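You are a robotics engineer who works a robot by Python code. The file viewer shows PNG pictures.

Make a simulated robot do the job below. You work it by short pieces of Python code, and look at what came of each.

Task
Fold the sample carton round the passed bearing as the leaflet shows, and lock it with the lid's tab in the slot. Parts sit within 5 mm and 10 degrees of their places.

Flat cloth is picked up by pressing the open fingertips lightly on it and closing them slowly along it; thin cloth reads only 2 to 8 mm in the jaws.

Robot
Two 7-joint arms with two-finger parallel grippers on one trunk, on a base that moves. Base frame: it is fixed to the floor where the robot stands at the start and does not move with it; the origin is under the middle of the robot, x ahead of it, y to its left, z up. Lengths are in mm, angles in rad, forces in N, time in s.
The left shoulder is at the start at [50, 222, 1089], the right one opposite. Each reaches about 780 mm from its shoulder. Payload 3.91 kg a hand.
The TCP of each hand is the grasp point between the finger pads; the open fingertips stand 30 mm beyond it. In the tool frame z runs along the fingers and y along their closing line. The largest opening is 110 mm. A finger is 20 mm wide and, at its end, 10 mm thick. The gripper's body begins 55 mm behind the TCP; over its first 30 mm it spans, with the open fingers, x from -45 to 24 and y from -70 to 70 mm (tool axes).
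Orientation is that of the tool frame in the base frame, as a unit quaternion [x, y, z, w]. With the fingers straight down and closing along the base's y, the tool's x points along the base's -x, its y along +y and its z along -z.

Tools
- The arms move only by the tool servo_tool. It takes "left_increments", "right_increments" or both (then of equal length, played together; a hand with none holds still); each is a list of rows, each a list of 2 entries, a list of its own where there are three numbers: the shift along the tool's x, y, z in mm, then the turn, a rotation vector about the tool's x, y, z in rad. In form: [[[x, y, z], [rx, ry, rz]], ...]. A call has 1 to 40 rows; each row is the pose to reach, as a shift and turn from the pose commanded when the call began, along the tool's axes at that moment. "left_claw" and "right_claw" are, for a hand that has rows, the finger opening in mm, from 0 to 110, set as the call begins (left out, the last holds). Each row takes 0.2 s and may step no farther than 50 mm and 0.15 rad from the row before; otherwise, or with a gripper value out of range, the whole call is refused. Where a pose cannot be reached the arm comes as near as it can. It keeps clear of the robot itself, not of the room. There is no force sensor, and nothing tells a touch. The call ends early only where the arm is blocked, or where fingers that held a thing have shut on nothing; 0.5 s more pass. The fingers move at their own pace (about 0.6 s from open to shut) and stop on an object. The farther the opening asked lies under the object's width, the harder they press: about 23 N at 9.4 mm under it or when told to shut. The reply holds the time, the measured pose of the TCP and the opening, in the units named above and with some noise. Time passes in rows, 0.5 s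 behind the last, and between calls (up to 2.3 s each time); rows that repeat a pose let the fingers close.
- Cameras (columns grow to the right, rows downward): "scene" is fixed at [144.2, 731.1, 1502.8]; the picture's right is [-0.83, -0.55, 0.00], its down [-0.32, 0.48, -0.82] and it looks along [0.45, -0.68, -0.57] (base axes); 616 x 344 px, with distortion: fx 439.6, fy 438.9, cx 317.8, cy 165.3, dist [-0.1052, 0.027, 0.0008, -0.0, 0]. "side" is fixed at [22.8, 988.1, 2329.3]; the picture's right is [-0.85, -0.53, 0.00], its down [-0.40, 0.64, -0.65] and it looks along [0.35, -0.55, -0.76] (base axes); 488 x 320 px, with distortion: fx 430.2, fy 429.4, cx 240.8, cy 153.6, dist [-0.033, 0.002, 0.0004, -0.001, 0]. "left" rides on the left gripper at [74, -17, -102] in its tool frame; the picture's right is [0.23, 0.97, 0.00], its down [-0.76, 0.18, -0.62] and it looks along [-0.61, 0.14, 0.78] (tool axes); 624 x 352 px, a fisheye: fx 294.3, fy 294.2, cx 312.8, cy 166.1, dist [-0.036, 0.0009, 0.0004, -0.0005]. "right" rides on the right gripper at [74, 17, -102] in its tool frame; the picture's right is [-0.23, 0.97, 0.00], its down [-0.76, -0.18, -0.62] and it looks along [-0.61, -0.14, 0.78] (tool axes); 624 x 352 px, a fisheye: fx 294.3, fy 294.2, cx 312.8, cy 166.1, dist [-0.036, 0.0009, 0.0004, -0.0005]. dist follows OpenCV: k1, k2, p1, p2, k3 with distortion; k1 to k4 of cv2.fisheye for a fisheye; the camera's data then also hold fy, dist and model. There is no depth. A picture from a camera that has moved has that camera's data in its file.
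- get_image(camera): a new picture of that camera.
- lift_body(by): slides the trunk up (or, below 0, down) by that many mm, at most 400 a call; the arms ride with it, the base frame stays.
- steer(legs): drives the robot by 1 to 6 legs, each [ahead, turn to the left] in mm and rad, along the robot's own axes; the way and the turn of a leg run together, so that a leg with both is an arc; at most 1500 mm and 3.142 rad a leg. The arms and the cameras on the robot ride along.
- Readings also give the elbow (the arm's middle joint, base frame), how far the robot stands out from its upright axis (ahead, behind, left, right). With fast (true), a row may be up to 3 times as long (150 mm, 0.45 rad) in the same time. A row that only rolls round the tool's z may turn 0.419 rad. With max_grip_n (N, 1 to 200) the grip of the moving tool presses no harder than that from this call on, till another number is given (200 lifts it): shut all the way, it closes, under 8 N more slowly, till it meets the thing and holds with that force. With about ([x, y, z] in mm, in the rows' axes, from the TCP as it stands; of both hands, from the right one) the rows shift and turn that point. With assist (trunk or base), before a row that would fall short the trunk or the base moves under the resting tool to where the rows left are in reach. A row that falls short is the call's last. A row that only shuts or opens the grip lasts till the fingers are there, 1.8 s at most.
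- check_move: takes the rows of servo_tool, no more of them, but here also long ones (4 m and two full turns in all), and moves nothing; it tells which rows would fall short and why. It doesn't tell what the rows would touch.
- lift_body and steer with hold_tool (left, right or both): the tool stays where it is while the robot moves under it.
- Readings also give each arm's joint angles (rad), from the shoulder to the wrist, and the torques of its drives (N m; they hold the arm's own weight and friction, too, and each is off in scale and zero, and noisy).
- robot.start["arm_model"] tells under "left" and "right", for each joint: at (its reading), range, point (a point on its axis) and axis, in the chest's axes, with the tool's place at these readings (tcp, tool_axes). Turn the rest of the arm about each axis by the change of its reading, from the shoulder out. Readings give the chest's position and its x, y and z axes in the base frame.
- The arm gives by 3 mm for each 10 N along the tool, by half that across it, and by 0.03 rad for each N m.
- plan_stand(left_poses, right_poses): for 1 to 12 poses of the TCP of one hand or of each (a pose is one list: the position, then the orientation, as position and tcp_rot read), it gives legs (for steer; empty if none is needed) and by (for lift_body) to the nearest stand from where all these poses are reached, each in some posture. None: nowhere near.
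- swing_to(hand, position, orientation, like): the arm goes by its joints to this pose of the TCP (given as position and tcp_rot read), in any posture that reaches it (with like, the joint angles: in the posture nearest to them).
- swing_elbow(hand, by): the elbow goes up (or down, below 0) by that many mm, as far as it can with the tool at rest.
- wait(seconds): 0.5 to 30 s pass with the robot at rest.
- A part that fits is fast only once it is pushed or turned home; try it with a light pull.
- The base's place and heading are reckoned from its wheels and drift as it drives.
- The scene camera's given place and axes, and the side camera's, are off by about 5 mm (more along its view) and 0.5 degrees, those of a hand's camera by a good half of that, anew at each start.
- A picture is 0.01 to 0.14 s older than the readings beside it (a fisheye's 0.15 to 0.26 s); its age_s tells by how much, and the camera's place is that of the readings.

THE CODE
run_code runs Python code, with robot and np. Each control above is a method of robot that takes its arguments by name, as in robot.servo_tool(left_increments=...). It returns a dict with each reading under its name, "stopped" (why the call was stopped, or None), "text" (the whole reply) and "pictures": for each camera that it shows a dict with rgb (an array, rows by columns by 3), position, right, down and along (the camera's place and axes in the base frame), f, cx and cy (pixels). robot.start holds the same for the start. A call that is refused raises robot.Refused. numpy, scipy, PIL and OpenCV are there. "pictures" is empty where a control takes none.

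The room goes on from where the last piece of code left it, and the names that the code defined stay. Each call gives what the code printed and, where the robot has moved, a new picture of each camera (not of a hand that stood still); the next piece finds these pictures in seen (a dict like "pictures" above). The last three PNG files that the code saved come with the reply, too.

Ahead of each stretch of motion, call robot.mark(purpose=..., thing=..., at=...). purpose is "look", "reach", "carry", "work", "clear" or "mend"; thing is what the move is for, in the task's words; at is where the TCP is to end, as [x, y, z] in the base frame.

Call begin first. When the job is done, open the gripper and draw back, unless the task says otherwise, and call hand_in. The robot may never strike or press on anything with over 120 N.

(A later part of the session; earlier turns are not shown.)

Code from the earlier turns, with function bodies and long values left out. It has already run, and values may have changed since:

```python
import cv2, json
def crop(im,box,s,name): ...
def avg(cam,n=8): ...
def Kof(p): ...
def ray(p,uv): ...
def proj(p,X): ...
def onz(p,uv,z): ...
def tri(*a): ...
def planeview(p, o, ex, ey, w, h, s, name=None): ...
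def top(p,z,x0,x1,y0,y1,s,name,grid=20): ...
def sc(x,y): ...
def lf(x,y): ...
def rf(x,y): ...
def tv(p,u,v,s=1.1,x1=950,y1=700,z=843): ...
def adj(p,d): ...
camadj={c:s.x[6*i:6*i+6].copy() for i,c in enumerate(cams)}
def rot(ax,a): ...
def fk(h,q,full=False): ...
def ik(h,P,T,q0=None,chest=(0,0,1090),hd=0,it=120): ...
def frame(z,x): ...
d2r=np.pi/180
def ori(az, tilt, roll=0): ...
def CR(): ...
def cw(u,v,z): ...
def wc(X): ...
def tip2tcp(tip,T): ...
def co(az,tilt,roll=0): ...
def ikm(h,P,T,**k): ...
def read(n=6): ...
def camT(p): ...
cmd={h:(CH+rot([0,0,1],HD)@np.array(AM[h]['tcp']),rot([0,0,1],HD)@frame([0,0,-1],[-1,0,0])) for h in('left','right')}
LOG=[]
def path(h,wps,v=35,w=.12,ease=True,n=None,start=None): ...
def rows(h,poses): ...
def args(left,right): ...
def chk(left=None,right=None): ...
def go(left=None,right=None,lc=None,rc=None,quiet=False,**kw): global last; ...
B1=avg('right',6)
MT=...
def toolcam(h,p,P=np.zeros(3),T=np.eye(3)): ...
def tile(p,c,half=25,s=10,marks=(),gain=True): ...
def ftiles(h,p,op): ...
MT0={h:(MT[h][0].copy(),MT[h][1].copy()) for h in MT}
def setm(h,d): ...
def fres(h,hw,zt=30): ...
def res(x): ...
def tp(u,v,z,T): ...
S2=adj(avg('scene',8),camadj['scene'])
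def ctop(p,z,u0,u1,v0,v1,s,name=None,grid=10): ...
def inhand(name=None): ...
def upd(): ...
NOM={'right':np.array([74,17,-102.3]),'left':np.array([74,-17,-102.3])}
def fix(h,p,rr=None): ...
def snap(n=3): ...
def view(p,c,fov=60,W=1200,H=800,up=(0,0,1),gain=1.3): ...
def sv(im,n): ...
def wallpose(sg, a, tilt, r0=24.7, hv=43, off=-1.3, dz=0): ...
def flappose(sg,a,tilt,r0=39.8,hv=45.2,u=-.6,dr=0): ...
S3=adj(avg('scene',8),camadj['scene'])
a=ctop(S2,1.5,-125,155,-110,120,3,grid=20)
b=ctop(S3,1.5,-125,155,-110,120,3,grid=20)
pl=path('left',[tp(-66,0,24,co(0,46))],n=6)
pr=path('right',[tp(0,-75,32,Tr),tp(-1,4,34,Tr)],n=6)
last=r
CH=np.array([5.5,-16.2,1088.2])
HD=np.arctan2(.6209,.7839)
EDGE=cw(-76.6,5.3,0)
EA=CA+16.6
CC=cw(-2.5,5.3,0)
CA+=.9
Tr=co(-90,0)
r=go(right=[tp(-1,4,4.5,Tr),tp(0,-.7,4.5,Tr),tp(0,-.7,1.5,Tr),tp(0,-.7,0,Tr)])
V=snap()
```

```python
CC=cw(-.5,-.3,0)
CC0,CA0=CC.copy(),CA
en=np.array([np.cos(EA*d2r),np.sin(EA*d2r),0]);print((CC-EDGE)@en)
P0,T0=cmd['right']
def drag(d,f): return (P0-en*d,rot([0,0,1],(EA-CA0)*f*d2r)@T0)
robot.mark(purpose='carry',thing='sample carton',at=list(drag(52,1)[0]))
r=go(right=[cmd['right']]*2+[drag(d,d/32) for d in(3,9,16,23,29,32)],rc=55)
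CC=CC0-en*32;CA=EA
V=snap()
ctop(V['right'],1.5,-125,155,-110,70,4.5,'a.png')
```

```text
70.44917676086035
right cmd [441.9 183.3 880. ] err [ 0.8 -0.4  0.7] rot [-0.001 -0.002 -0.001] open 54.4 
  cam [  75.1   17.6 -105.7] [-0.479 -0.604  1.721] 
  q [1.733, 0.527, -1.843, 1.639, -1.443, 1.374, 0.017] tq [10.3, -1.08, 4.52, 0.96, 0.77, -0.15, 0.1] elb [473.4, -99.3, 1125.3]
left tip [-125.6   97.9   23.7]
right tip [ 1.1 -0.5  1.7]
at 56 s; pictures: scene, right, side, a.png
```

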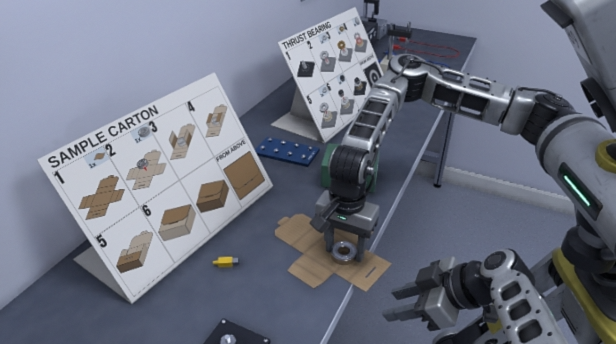

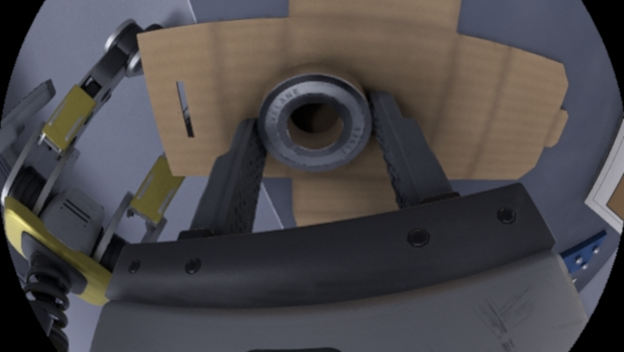

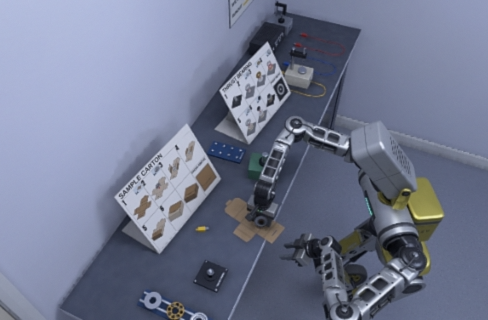

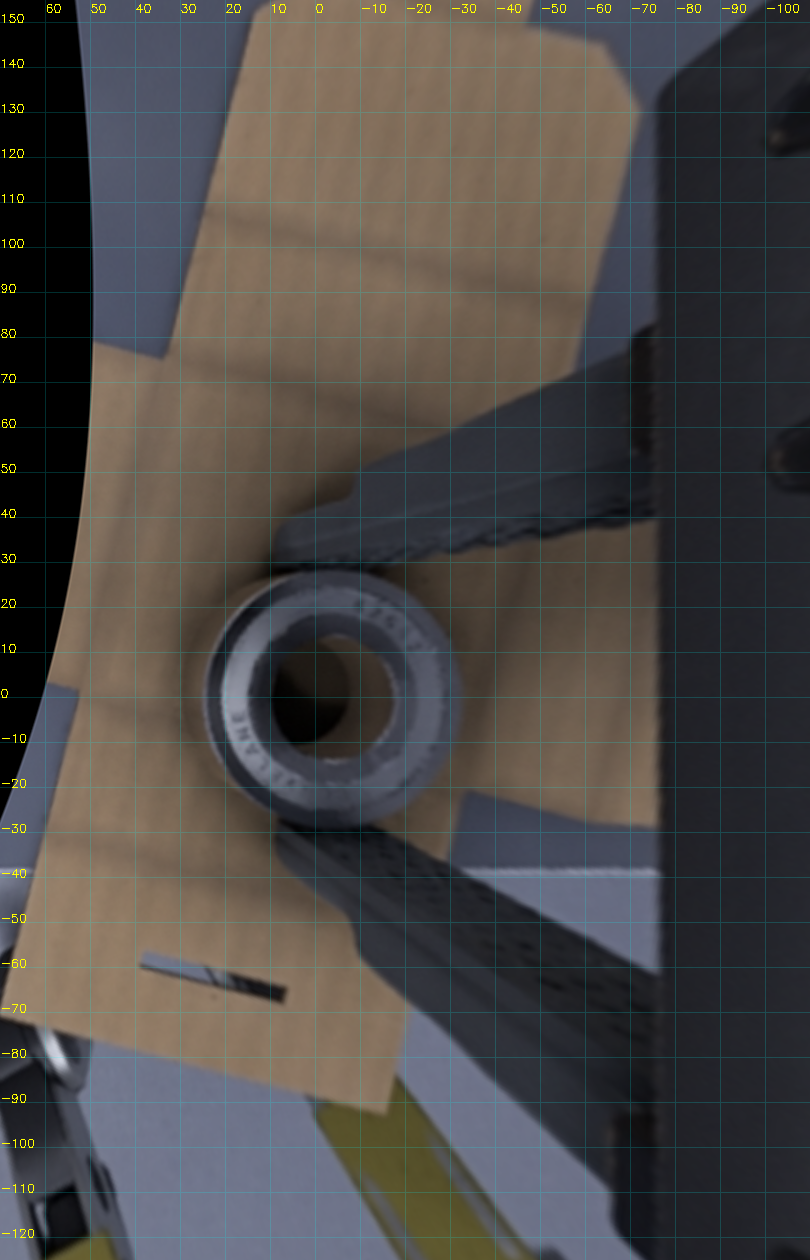

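```python
CF=cw(-19.5,0,0);CAF=EA
EDGE=cw(-38.5,0,0)
CC=cw(27.1,-.25,0);CA=EA-14.1
Td=co(0,55)
pl=path('left',[tp(-108,8,28,Td),tp(-95,0,14,Td),tp(-91.5,0,-3,Td)],v=20)
CC1,CA1=CC.copy(),CA
pull=[]
for f in(.05,.17,.35,.55,.75,.9,1):
    CC=CC1+(CF-CC1)*f;CA=CA1+(CAF-CA1)*f;pull.append(tp(-91.5,0,-3,co(0,55)))
die=[tp(-32,0,-22,co(0,55)),tp(-32,0,20,co(0,55))]
CC,CA=CC1.copy(),CA1
chk(pl+pull+die)
q=np.array(last['left_joint angles'])
for p,t in [pl[-1],pull[-1]]+die:
    q,e,m,pts=ik('left',p,t,q0=q,chest=CH,hd=HD);print(q,round(e,1),round(m,2),pts[3].round(),pts[5].round())
```

```text
left hand would fall short: row 10, 11, 12, 13, 14, 15 (row 10: joint 5 at its end (1 is at the shoulder); short by 3.0 mm and 0.017 rad; another posture of the arm reaches the last pose; with assist the robot looks for a place from which the rows are in reach)
[ 1.059  0.499 -1.505  2.151 -2.833  1.069 -2.103] 0.0 0.03 [ 15. 434. 957.] [198. 211. 973.]
[ 1.832  0.022 -2.23   2.293 -2.793  1.338 -0.926] 0.2 0.07 [ 140.  363. 1153.] [154. 137. 973.]
[ 1.746  0.027 -2.208  2.056 -2.803  1.179 -1.05 ] 0.2 0.06 [ 143.  366. 1128.] [213. 147. 954.]
[ 1.888  0.039 -2.161  2.115 -2.68   1.146 -1.055] 0.1 0.18 [ 134.  363. 1171.] [213. 147. 996.]
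at 56 s; pictures: scene, side
```

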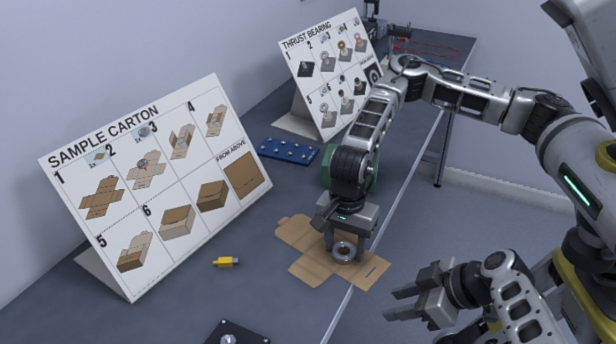

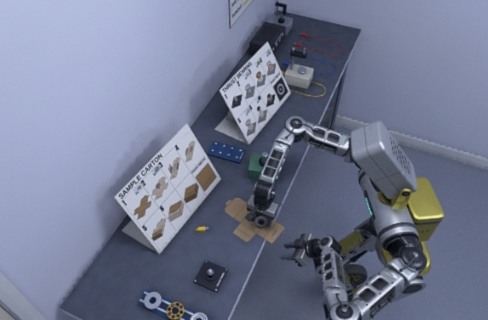

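```python
TL=48
Td=co(0,TL)
pl=path('left',[tp(-108,8,28,Td),tp(-95,0,14,Td),tp(-92,0,-3,Td)],v=20)
pull=[]
for f in(.05,.17,.35,.55,.75,.9,1):
    CC=CC1+(CF-CC1)*f;CA=CA1+(CAF-CA1)*f;pull.append(tp(-92,0,-3,co(0,TL)))
die=[tp(-32,0,-22,co(0,TL)),tp(-32,0,20,co(0,TL)),tp(-125,0,20,co(0,TL)),tp(-125,0,-20,co(0,TL)),tp(-100,0,-25,co(0,TL))]
CC,CA=CC1.copy(),CA1
print(len(pl));chk(pl+pull+die)
```

```text
8
every row is in reach
at 56 s; pictures: scene, side
```

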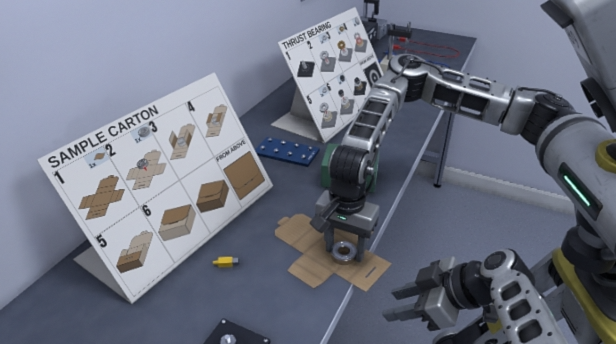

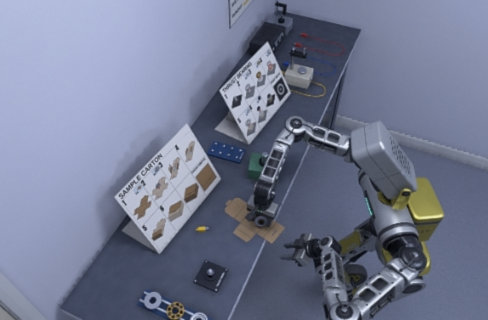

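```python
ev=np.array([-en[1],en[0],0])
P0,T0=cmd['right']
robot.mark(purpose='reach',thing="carton's front flap",at=list(pl[-1][0]))
r=go(pl,[(P0+[0,0,2.3],T0),(P0+[0,0,2.3]+ev*3.7+en*1.5,T0)],lc=104)
V=snap()
ctop(V['left'],1.5,-125,0,-80,80,6,'a.png')
ctop(V['right'],1.5,-125,100,-110,70,4.5,'b.png')
inhand('c.png')
```

```text
left cmd [354.4 197.6 867.1] err [ 0.4 -0.6  1.2] rot [ 0.002  0.001 -0.003] open 103.4 
  cam [  72.5  -17.9 -101.9] [-0.565 -0.449  1.289] 
  q [1.587, 0.398, -1.929, 2.117, -2.623, 0.939, -1.733] tq [11.55, -0.39, 6.33, 0.84, -0.75, -0.15, 0.01] elb [66.0, 441.0, 1085.0]
right cmd [442.8 187.2 882.3] err [-1.  -0.5  2.6] rot [-0.003 -0.    -0.001] open 55.2 
  cam [  74.3   17.5 -105. ] [-0.48  -0.601  1.723] 
  q [1.735, 0.517, -1.838, 1.621, -1.435, 1.381, 0.01] tq [12.74, 0.09, 6.35, -0.85, 0.03, 0.0, 0.05] elb [471.1, -96.4, 1126.4]
left tip [-91.3  -0.8  -2.1]
right tip [-25.6  -3.    4.9]
[442.434 187.053 884.909]
at 58 s; pictures: scene, right, left, side, a.png, b.png, c.png
```

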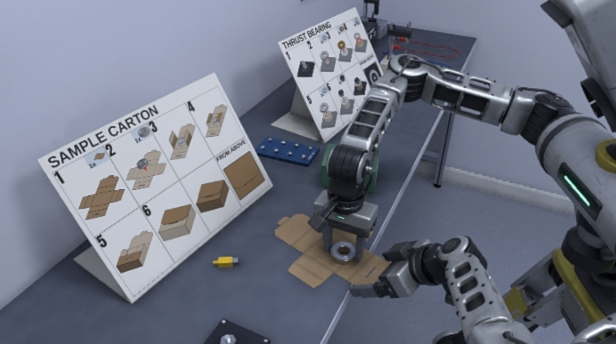

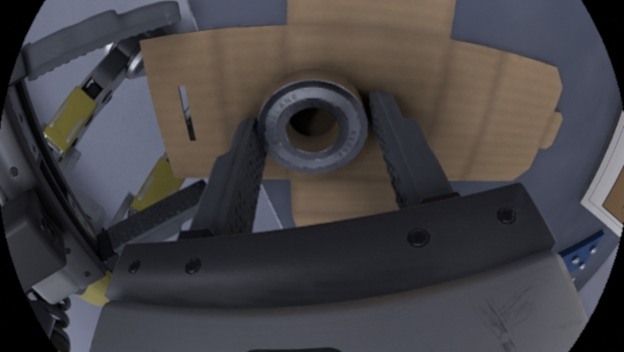

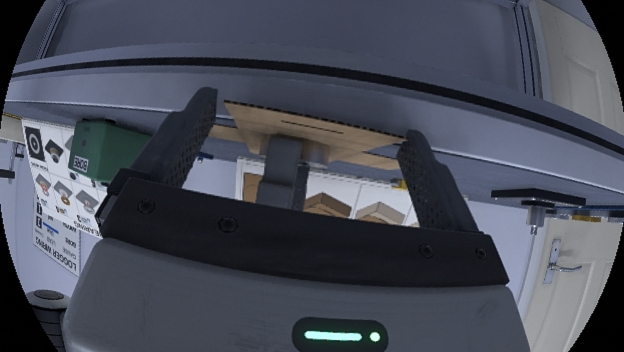

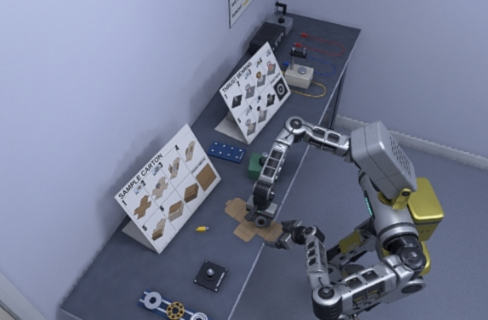

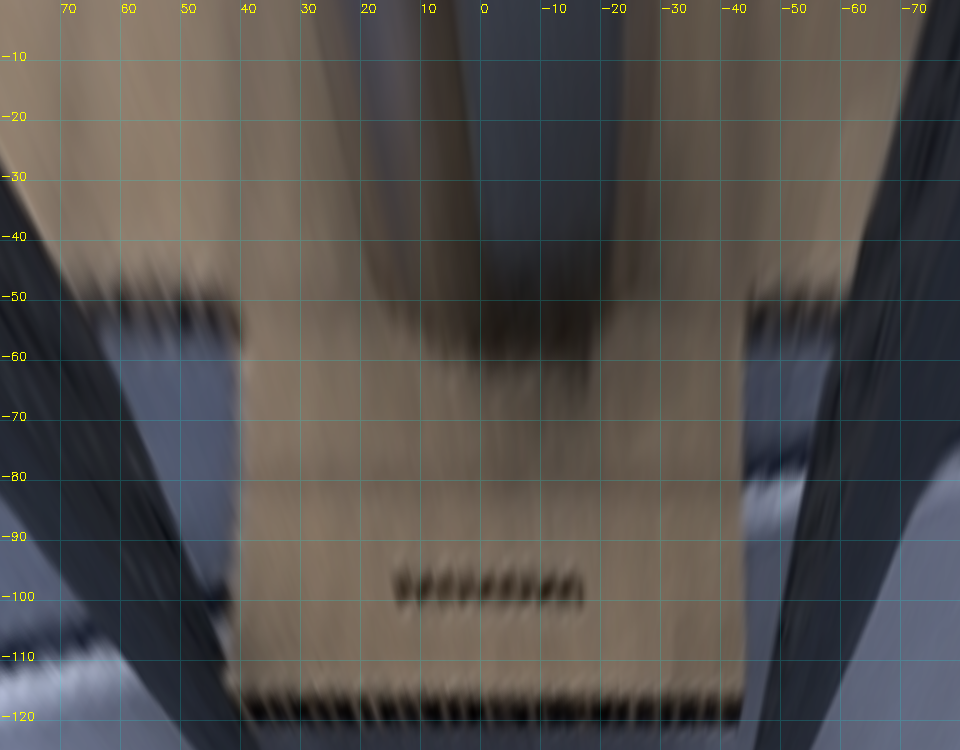

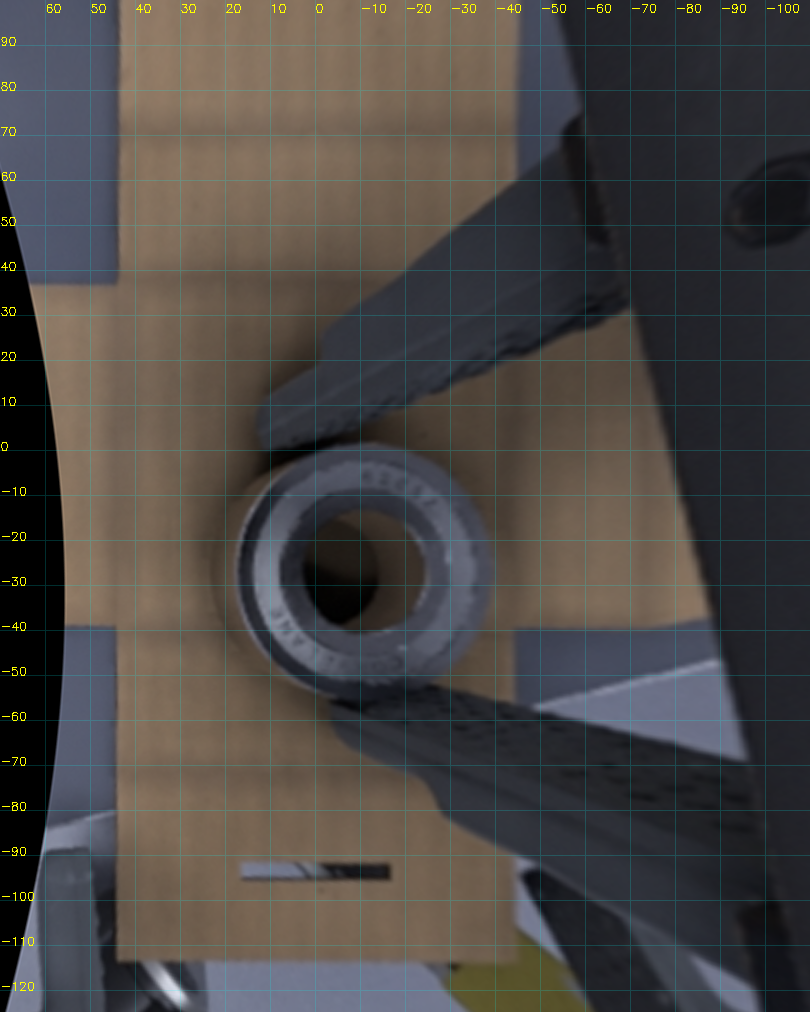

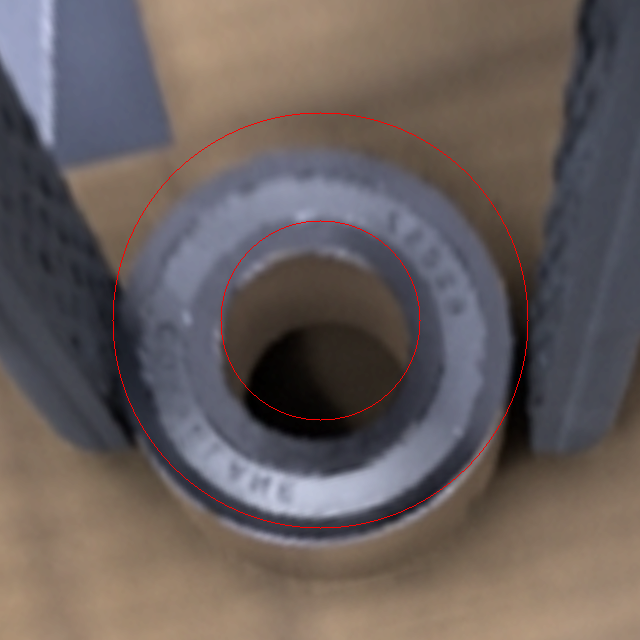

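```python
for h,c,rr,p in LOG:
    if h=='right':
        ax=np.array(rr['chest axes']);P,T=fk(h,rr[h+'_joint angles']);P=ax.T@P+rr['chest position']
        Tc=camT(p)@MT0[h][1].T
        print(rr['t'],'cmd',c[0].round(1),'read',(rr[h+'_position']-c[0]).round(1),'fk',(P-c[0]).round(1),'cam',(p['position']-Tc@NOM[h]-c[0]).round(1),rr['chest position'])
print(last['text'])
```

```text
5.9 cmd [ 603. -476.  960.] read [ 0.   2.  -0.4] fk [-0.5  2.2  0.1] cam [1.2 2.2 1.7] [48.3, 8.8, 1088.4]
7.3 cmd [ 603.7 -476.3  881.5] read [ 1.   1.6 -0.1] fk [-0.7  0.6 -0.2] cam [1.6 2.2 0.2] [48.3, 8.7, 1088.4]
7.8 cmd [ 603.7 -476.3  881.5] read [ 1.   1.9 -0.2] fk [-0.3  1.2  0.4] cam [ 1.6  2.5 -0.1] [48.3, 8.8, 1088.4]
13.1 cmd [474.4 174.3 923. ] read [-1.2  0.5 -1.6] fk [-0.6 -0.2 -0.9] cam [ 0.7  1.6 -0.3] [47.6, 7.7, 1088.6]
17.7 cmd [ 592. -463.  940.] read [-0.6 -0.5  0.1] fk [-0.9 -0.6  0.5] cam [0.8 1.5 0.3] [47.9, 7.8, 1088.2]
19.1 cmd [ 591.2 -456.1  878.3] read [-0.6  1.7  1.8] fk [-0.5  0.7  2.4] cam [1.6 2.1 3.6] [47.6, 8.0, 1088.3]
20.1 cmd [ 591.2 -456.1  878.3] read [-0.5  1.9  1.9] fk [-0.8  0.2  1.7] cam [1.7 2.3 3.6] [47.6, 8.0, 1088.2]
21.1 cmd [ 591.2 -456.1  885. ] read [ 0.1  2.6 -0.2] fk [-0.9  0.1 -0.9] cam [ 0.3  3.1 -0.4] [48.1, 7.7, 1088.1]
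23.8 cmd [ 530. -250.  912.] read [-0.6  1.9 -1.5] fk [-1.7  0.2 -0.4] cam [-0.5  2.4 -0.1] [48.1, 7.7, 1088.2]
29.3 cmd [474.4 174.3 894. ] read [-0.3  0.6 -1. ] fk [-1.4 -0.8 -0.3] cam [0.6 0.1 0.4] [48.0, 7.7, 1088.3]
30.5 cmd [474.7 174.1 881.2] read [-0.2  1.9  0.7] fk [-1.1 -0.   0.6] cam [0.5 2.7 0.7] [47.8, 7.7, 1088.3]
31.1 cmd [474.7 174.1 881.2] read [-0.2  1.9  0.6] fk [-0.5  0.5  1.2] cam [-0.2  2.7  1.3] [47.7, 7.7, 1088.2]
32.2 cmd [468.7 127.6 889. ] read [-0.3  0.4 -0.5] fk [-0.9 -1.4  0.1] cam [ 0.4  0.3 -0.1] [47.8, 7.7, 1088.2]
33.3 cmd [466.  106.8 878.8] read [-0.8  1.1  1.3] fk [-0.7 -0.3  1.2] cam [-0.3  2.6  0.4] [47.7, 7.6, 1088.2]
34.2 cmd [466.  106.8 878.8] read [-0.8  1.1  1.3] fk [-1.1 -0.4  1.8] cam [-0.3  2.6  0.4] [47.7, 7.6, 1088.2]
36.0 cmd [469.1 130.4 889.7] read [ -2.7 -11.3  -2. ] fk [ -3.1 -12.5  -2.4] cam [ -1.6 -11.6  -1.5] [48.0, 7.7, 1088.1]
39.3 cmd [462.1  81.1 878.8] read [-1.2  0.6  1.6] fk [-1.1 -0.6  1.9] cam [0.3 0.7 1.4] [47.7, 7.7, 1088.3]
40.4 cmd [462.1  81.1 878.8] read [-1.3  0.6  1.6] fk [-0.4 -0.9  1.9] cam [0.3 0.6 1.4] [47.7, 7.7, 1088.2]
41.9 cmd [462.7  85.9 891.9] read [-0.8 -0.1 -2.1] fk [-1.2 -1.3 -1.3] cam [ 0.3  0.3 -2.7] [48.0, 7.7, 1088.2]
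46.8 cmd [474.9 187.7 914. ] read [-1.4  0.  -0.7] fk [-1.5 -0.7  0.4] cam [0.  0.7 0.6] [48.0, 7.7, 1088.2]
51.2 cmd [473.  193.2 882.2] read [-0.6 -0.2 -0.3] fk [-0.2 -0.5  0.4] cam [ 0.5 -0.4 -0.3] [5.7, -16.0, 1088.0]
52.1 cmd [473.  193.2 882.2] read [-0.4 -0.1 -0.4] fk [-0.3 -1.  -0.1] cam [ 0.8 -0.3  0.6] [5.7, -16.0, 1088.0]
53.0 cmd [473.5 188.4 880. ] read [-1.2 -0.8  2.5] fk [-0.8 -0.9  2.4] cam [0.  0.6 3.2] [5.4, -16.3, 1088.2]
55.2 cmd [441.9 183.3 880. ] read [ 0.8 -0.4  0.7] fk [ 0.2 -0.9  1.8] cam [0.6 1.2 3.4] [5.8, -16.1, 1088.0]
57.8 cmd [442.8 187.2 882.3] read [-1.  -0.5  2.6] fk [ 0.4 -1.3  2.4] cam [0.8 0.5 2.6] [5.7, -16.0, 1088.0]
t: 57.8
left_position: [354.8, 197.0, 868.3]
left_tcp_rot: [0.041, 0.913, -0.017, 0.406]
left_opening: 103.4
left_joint angles: [1.587, 0.398, -1.929, 2.117, -2.623, 0.939, -1.733]
left_joint torques: [11.55, -0.39, 6.33, 0.84, -0.75, -0.15, 0.01]
left_elbow: [66.0, 441.0, 1085.0]
right_position: [441.8, 186.7, 884.9]
right_tcp_rot: [0.648, 0.761, -0.001, 0.001]
right_opening: 55.2
right_joint angles: [1.735, 0.517, -1.838, 1.621, -1.435, 1.381, 0.01]
right_joint torques: [12.74, 0.09, 6.35, -0.85, 0.03, 0.0, 0.05]
right_elbow: [471.1, -96.4, 1126.4]
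left joints allow a turn about the tool's z of: [2.094, -5.934]
right joints allow a turn about the tool's z of: [2.967, -2.967]
trunk travel left (down, up): [-330.0, 153.0]
robot x, y, heading: [4.4, -16.8, 0.673]
stands out: [544.0, 293.0, 383.0, 420.0]
chest position: [5.7, -16.0, 1088.0]
chest axes: [[0.7838, 0.621, 0.0], [-0.621, 0.7838, 0.0], [0.0, 0.0001, 1.0]]
at 58 s; pictures: none, as the robot has not moved
```

```python
P0,T0=cmd['right'];P0=P0+[0,0,2.6];cmd['right']=(P0,T0)
robot.mark(purpose='mend',thing='passed bearing',at=list(P0))
P1=P0+[0,0,-3]-en*1
r=go(right=[(P1,T0)],quiet=False)
r=go([cmd['left']],[cmd['right']],lc=82,rc=0)
i1=inhand()
r=go(right=[(P1+[0,0,2],T0),(P1+[0,0,5],T0)])
i2=inhand();sv(np.hstack([i1,i2]),'a.png')
```

```text
right cmd [441.8 187.1 881.9] err [ 0.2 -0.9  0.3] rot [-0.003 -0.    -0.001] open 55.2 
  cam [  73.4   20.1 -102.2] [-0.481 -0.602  1.724] 
  q [1.73, 0.515, -1.84, 1.62, -1.44, 1.375, 0.012] tq [12.66, -0.83, 6.33, -0.4, 0.0, -0.03, 0.1] elb [470.9, -98.6, 1125.3]
left cmd [354.4 197.6 867.1] err [ 0.3 -0.2  1.6] rot [ 0.004  0.001 -0.002] open 89.3 
  cam [  72.2  -17.7 -102.2] [-0.567 -0.449  1.29 ] 
  q [1.587, 0.398, -1.929, 2.119, -2.623, 0.941, -1.733] tq [11.23, -1.65, 6.37, 0.87, -0.63, -0.19, 0.07] elb [66.0, 441.0, 1085.0]
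right cmd [441.8 187.1 881.9] err [ 0.6 -1.2 -0.4] rot [-0.     0.003  0.001] open 51.2 
  cam [  73.4   18.2 -102.4] [-0.479 -0.601  1.723] 
  q [1.73, 0.515, -1.84, 1.621, -1.44, 1.375, 0.012] tq [12.74, -0.06, 6.36, -0.72, 0.04, -0.03, 0.05] elb [470.9, -98.6, 1125.3]
[442.731 186.21  881.631]
right cmd [441.8 187.1 886.9] err [-0.8 -1.2  0.3] rot [-0.     0.003  0.001] open 51.2 
  cam [  73.5   17.7 -102.4] [-0.479 -0.605  1.723] 
  q [1.737, 0.517, -1.834, 1.623, -1.433, 1.386, 0.012] tq [13.46, 0.07, 6.75, -0.83, 0.08, 0.1, 0.02] elb [470.4, -95.5, 1129.7]
[441.52  186.124 887.155]
at 60 s; pictures: scene, right, left, side, a.png
```

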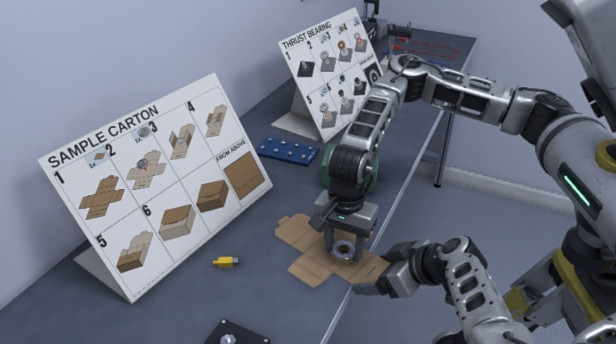

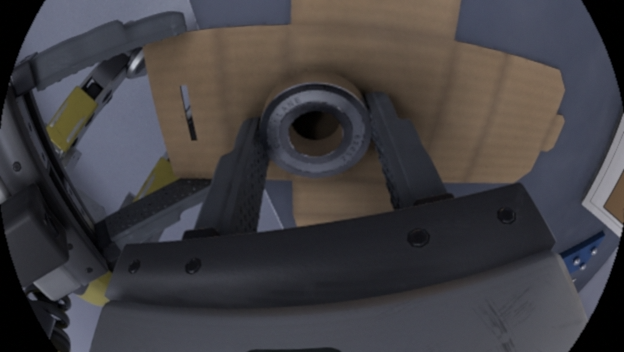

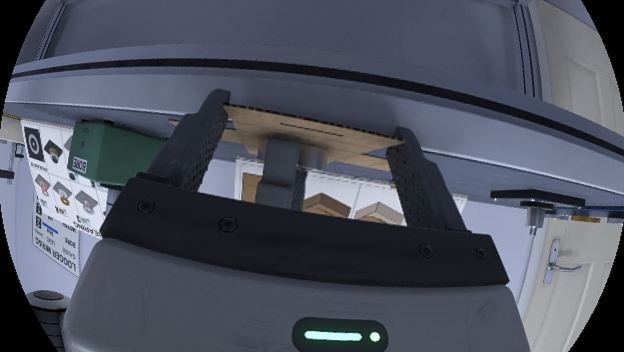

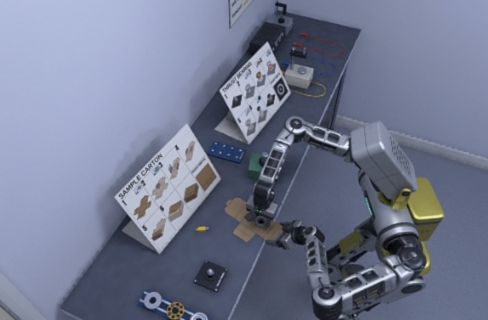

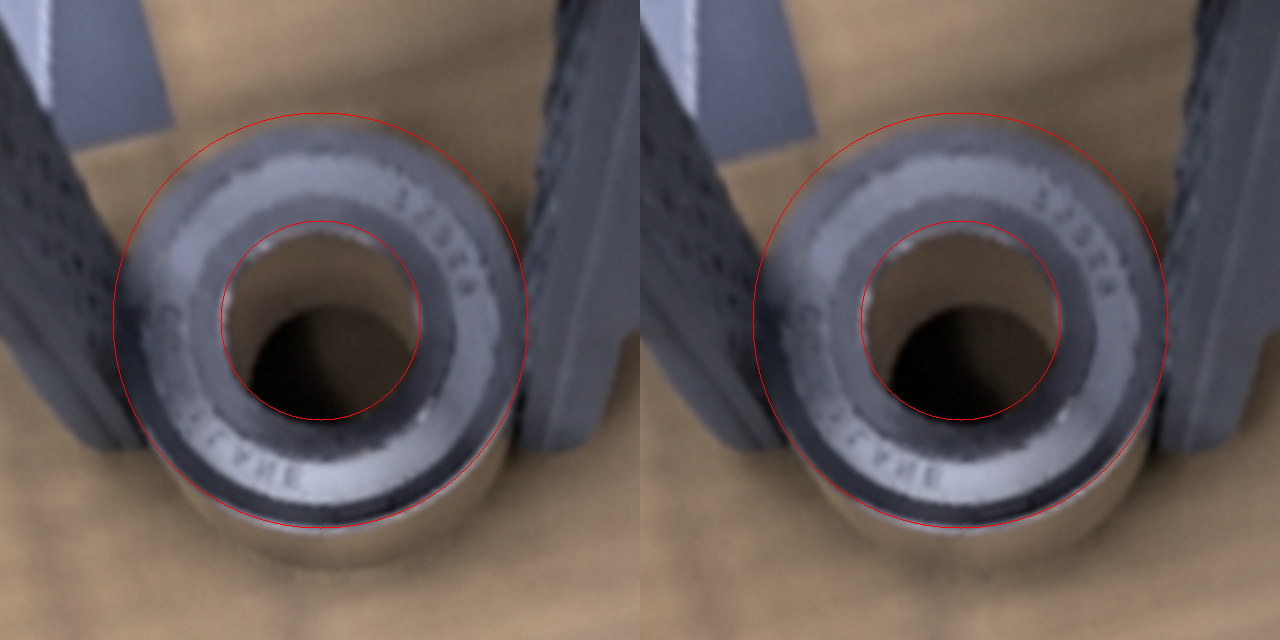

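```python
for h in MT: MT[h]=(MT[h][0]+[0,0,-2.],MT[h][1])
robot.mark(purpose='carry',thing='sample carton',at=list(pull[-1][0]))
CC,CA=CF.copy(),CAF;Tr=co(-90,0);Td=co(0,TL)
r=go(pull,path('right',[tp(0,0,7,Tr)],n=7))
V=snap()
ctop(V['right'],1.5,-125,155,-110,70,4.5,'a.png')
ctop(V['right'],wc(V['right']['P'])[2]-15,-50,50,-50,50,6,'b.png')
sv(view(V['left'],(-20,0,5),70)['rgb'],'c.png')
```

```text
left cmd [309.4 162.4 867.1] err [-0.3 -0.7  0.3] rot [ 0.002 -0.001  0.003] open 89.3 
  cam [  74.6  -17.2 -103. ] [-0.57  -0.451  1.288] 
  q [1.489, 0.246, -1.887, 2.274, -2.705, 1.433, -1.429] tq [10.28, -1.8, 5.52, 1.26, -0.86, 0.13, 0.03] elb [102.7, 413.0, 1055.1]
right cmd [422.2 180.7 887. ] err [1.  1.2 1. ] rot [-0.002  0.001  0.001] open 51.2 
  cam [  74.2   19.5 -102.3] [-0.478 -0.605  1.723] 
  q [1.744, 0.525, -1.833, 1.7, -1.442, 1.381, 0.08] tq [12.55, -0.61, 6.64, -0.94, -0.03, -0.01, 0.1] elb [471.3, -99.1, 1129.4]
left tip [-92.5  -0.4  -2.7]
right tip [1.6 0.7 7.7]
at 62 s; pictures: scene, right, left, side, a.png, b.png, c.png
```

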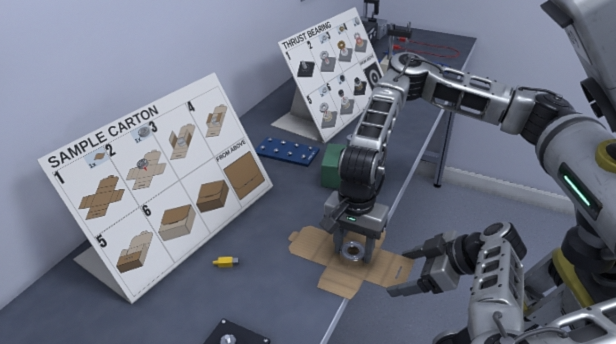

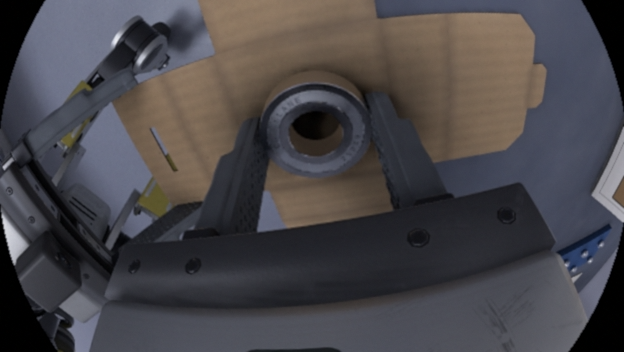

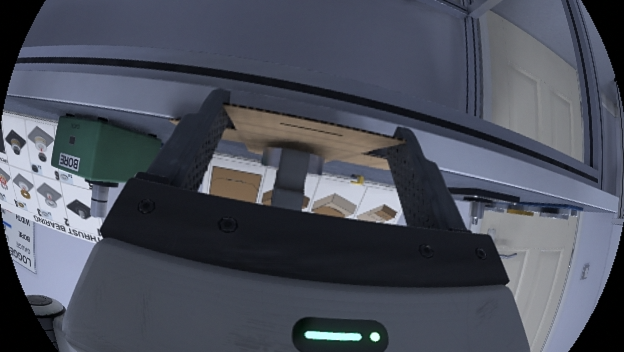

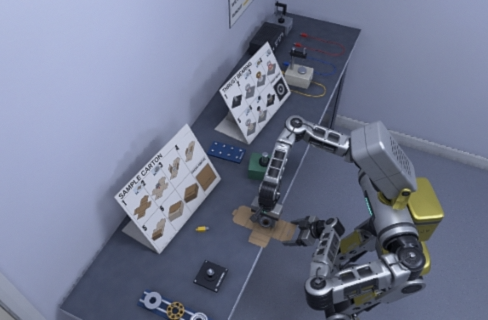

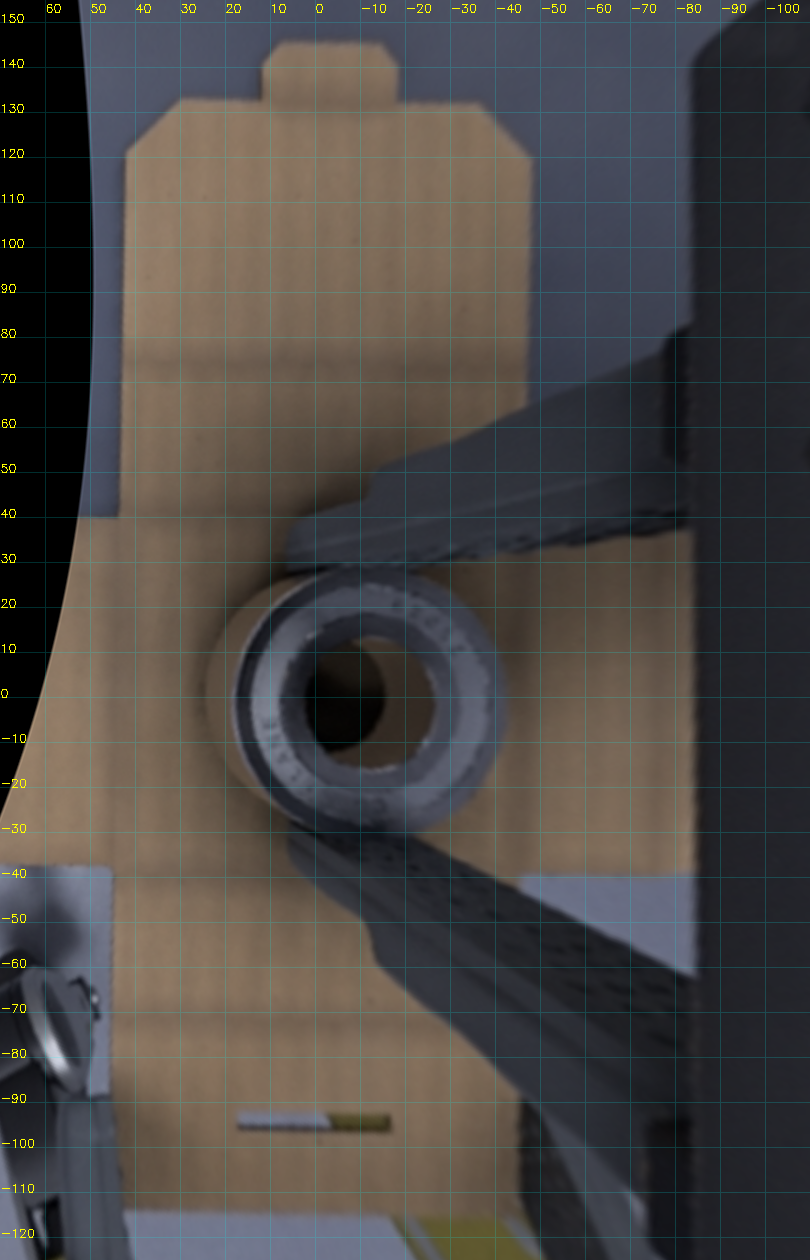

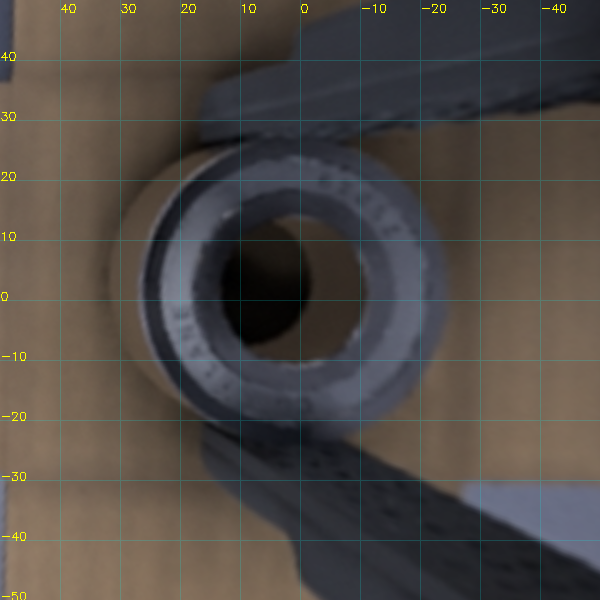

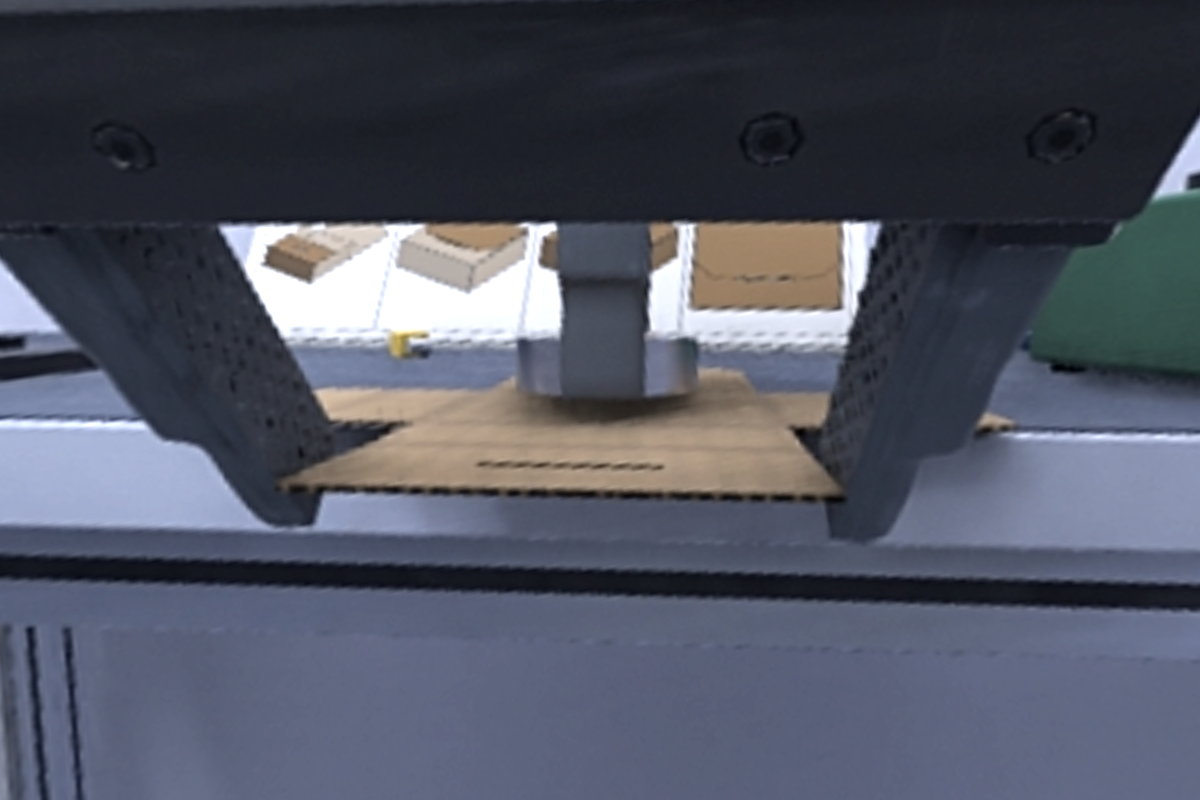

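```python
robot.mark(purpose='carry',thing='passed bearing',at=list(cw(0,0,31.5)))
r=go(right=[tp(-1.2,-2,4,co(-91,0)),tp(-1.2,-2,1,co(-91,0)),tp(-1.2,-2,-2.2,co(-91,0))])
CC=cw(.5,-.8,0);CA-=1;Td=co(0,TL);Tr=co(-90,0)
robot.mark(purpose='reach',thing="carton's side walls",at=list(tp(-33.5,0,-23,Td)[0]))
r=go([cmd['left']]+path('left',[tp(-72,0,-18,Td),tp(-50,0,-23,Td),tp(-33.5,0,-23,Td)],v=14),lc=110)
V=snap()
ctop(V['right'],1.5,-125,155,-110,70,4.5,'a.png')
sv(view(V['left'],(-20,0,5),80)['rgb'],'c.png')
print(r['right_position'],r['right_joint torques'])
```

```text
right cmd [421.3 178.5 877.8] err [ 0.1 -0.7  2.9] rot [ 0.002 -0.001 -0.   ] open 51.2 
  cam [  73.    18.8 -106.5] [-0.478 -0.604  1.724] 
  q [1.735, 0.532, -1.84, 1.714, -1.454, 1.37, 0.105] tq [10.08, -0.18, 4.45, -0.57, -0.08, -0.19, 0.07] elb [473.2, -100.2, 1127.9]
left cmd [367.6 172.  847.1] err [-0.6 -0.2  0.3] rot [0.001 0.004 0.002] open 110.2 
  cam [  74.3  -18.2 -103.6] [-0.566 -0.447  1.288] 
  q [1.475, 0.201, -1.89, 2.032, -2.683, 1.237, -1.522] tq [12.08, -1.0, 6.52, 1.15, -0.73, -0.05, -0.03] elb [111.8, 403.3, 1050.7]
left tip [-34.4  -0.5 -22.8]
right tip [-1.3 -2.2  1.1]
[421.2, 177.6, 880.7] [9.35, -0.62, 3.86, -0.53, -0.01, -0.11, 0.04]
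at 65 s; pictures: scene, right, left, side, a.png, c.png
```

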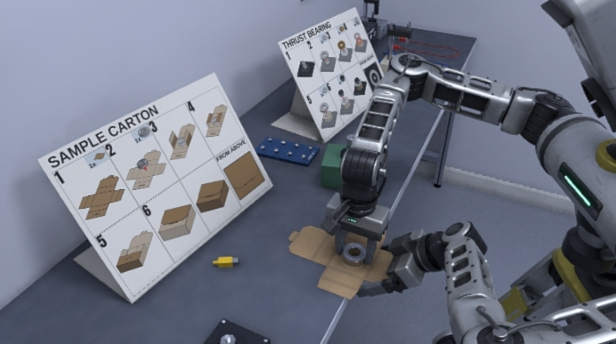

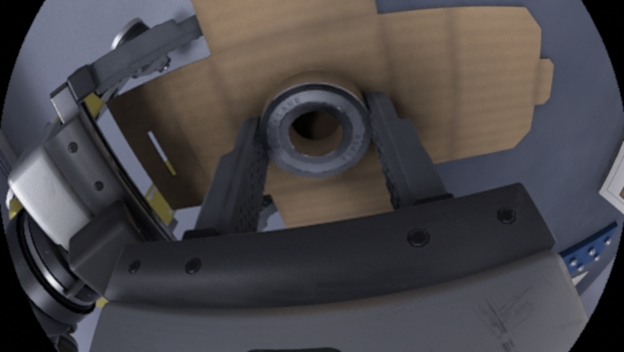

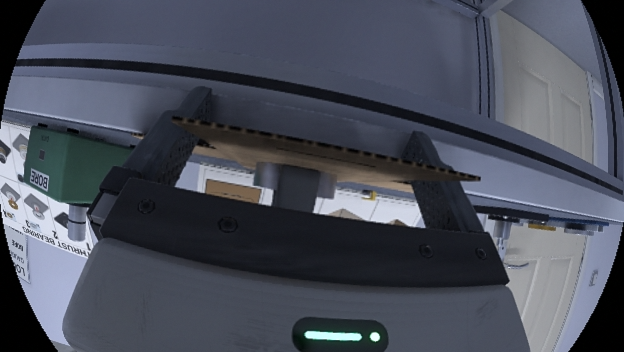

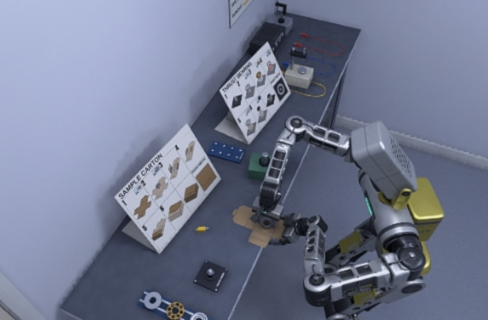

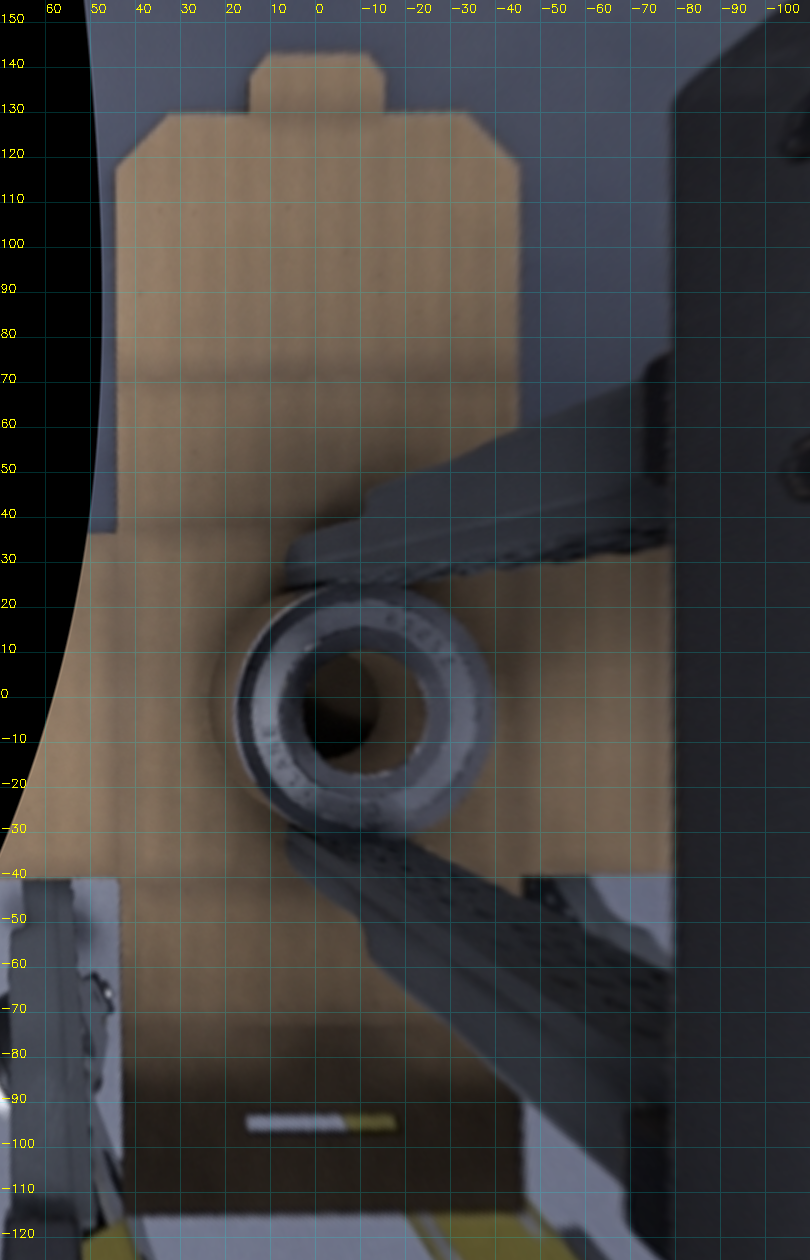

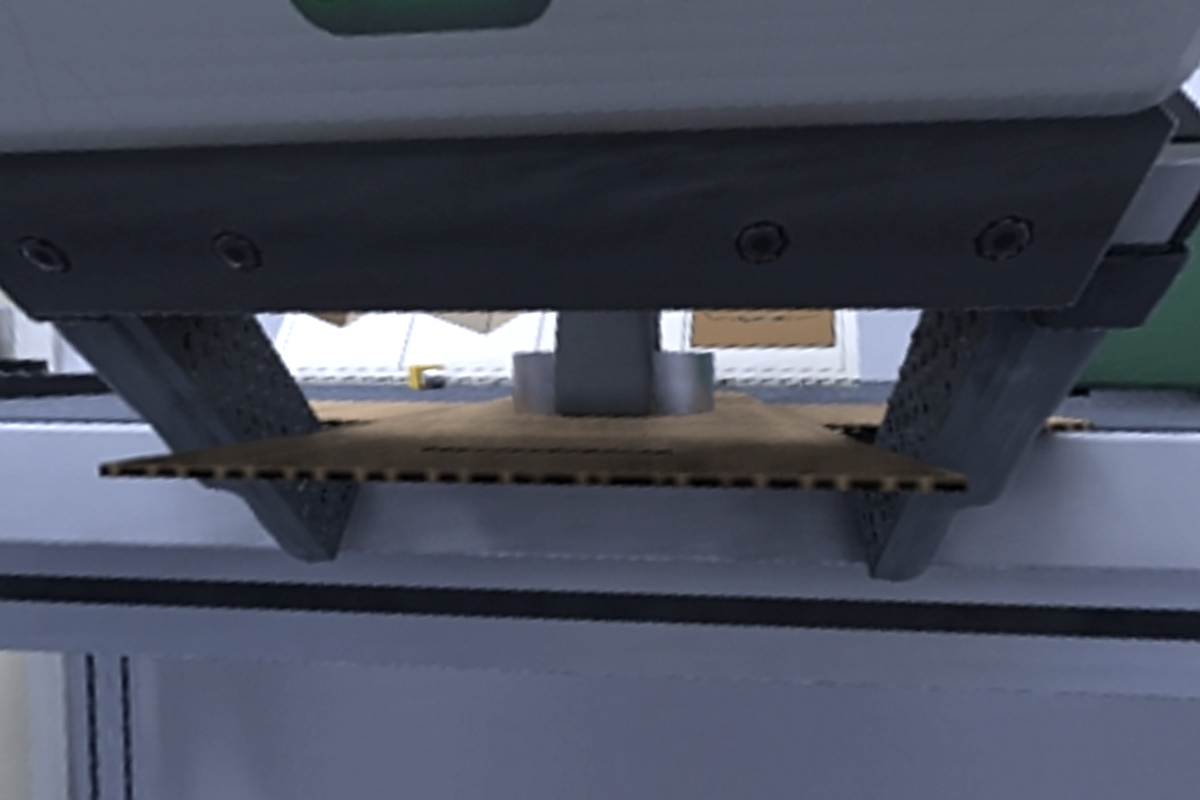

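```python
CC=cw(-1.3,-.8,0);CA+=.3
q=toolcam('right',B1)
for uv in[(523,183),(126,244),(556,246),(105,298)]:
    d=ray(q,uv);print((q['position']+d*(24-q['position'][0])/d[0]).round(1))
pl=path('left',[tp(-32.5,.5,-12,co(0,50)),tp(-32.5,.5,10,co(0,56))],n=9)
chk(pl+[tp(-34,0,24,co(0,56))])
```

```text
[ 24.   53.5 -58.1]
[ 24.  -50.4 -57.9]
[ 24.   52.5 -76.3]
[ 24.  -50.2 -76.2]
every row is in reach
at 65 s; pictures: scene, side
```

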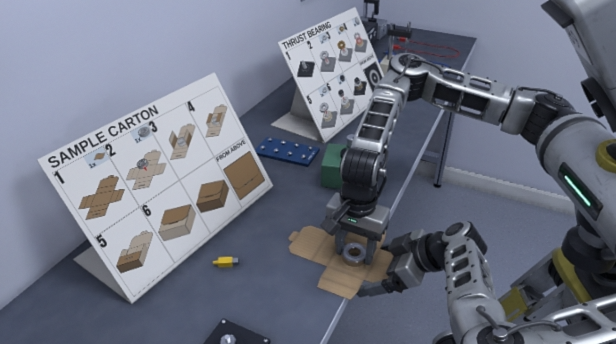

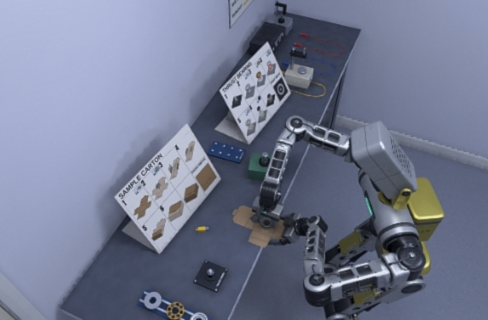

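```python
robot.mark(purpose='work',thing="carton's side walls",at=list(tp(-34,0,22,co(0,56))[0]))
r=go(pl[:5])
V=snap()
print(r['right_position'],r['right_joint torques'])
def panels(a):
    # a: dict of fold angles (deg): R,Rf,L,Lf,F,Ff,B,Bf,tab -> list of outlines (mid-plane), carton frame
    g=lambda k:a.get(k,0)*d2r
    out=[np.array([[-40,-44,.75],[40,-44,.75],[40,44,.75],[-40,44,.75]])]
    def chain(o,e,w,segs):
        o=np.array(o,float);e=np.array(e,float);w=np.array(w,float);t=0
        for ang,ln,polys in segs:
            t+=ang;d=e*np.cos(t)+np.array([0,0,np.sin(t)])
            for poly in polys: out.append(np.array([o+d*s+w*x for s,x in poly]+[o+d*s-w*x for s,x in poly[::-1]]))
            o=o+d*ln
    for sg,k in((-1,'R'),(1,'L')):
        chain([0,sg*44,.75],[0,sg,0],[1,0,0],[(g(k),30.5,[[(0,38.8),(30.5,38.8)]]),(g(k+'f'),25,[[(0,38.8),(25,33.8)]])])
    chain([-40,0,.75],[-1,0,0],[0,1,0],[(g('F'),32.5,[[(0,45),(32.5,45)]]),(g('Ff'),42,[[(0,45),(42,45)],[(19.8,16.7),(23.3,16.7)]])])
    chain([40,0,.75],[1,0,0],[0,1,0],[(g('B'),34,[[(0,45),(34,45)]]),(g('Bf'),58,[[(0,45),(46,45),(58,33)]]),(g('tab'),13.3,[[(0,15),(9,15),(13.3,11)]])])
    return out
def overlay(vw,a,off=(0,0,0),col=(255,0,0)):
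    im=vw['rgb'].copy();Q=rot([0,0,1],off[2]*d2r)
    for P in panels(a):
        X=CC+(P@Q.T+[off[0],off[1],0])@CR().T
        cv2.polylines(im,[np.round(proj(vw,X)).astype(np.int32)],True,col,1,cv2.LINE_AA)
    return im
sv(overlay(view(V['left'],(-20,0,10),80),dict(R=48,L=48)),'c.png')
sv(overlay(view(V['right'],(0,0,10),85),dict(R=48,L=48)),'a.png')
```

```text
left cmd [365.8 171.1 867.2] err [-0.8  0.5  0.5] rot [-0.001  0.004  0.003] open 110.2 
  cam [  75.2  -17.9 -102.8] [-0.569 -0.448  1.283] 
  q [1.487, 0.215, -1.883, 2.089, -2.763, 1.286, -1.477] tq [12.97, -1.37, 7.56, 0.9, -1.56, 0.26, 0.04] elb [108.0, 403.8, 1059.0]
left tip [-33.5   0.7  -1. ]
right tip [ 0.5 -1.3  1.1]
[421.7, 177.7, 880.7] [9.26, -0.94, 3.88, -0.22, 0.1, -0.1, 0.09]
at 66 s; pictures: scene, left, side, c.png, a.png
```

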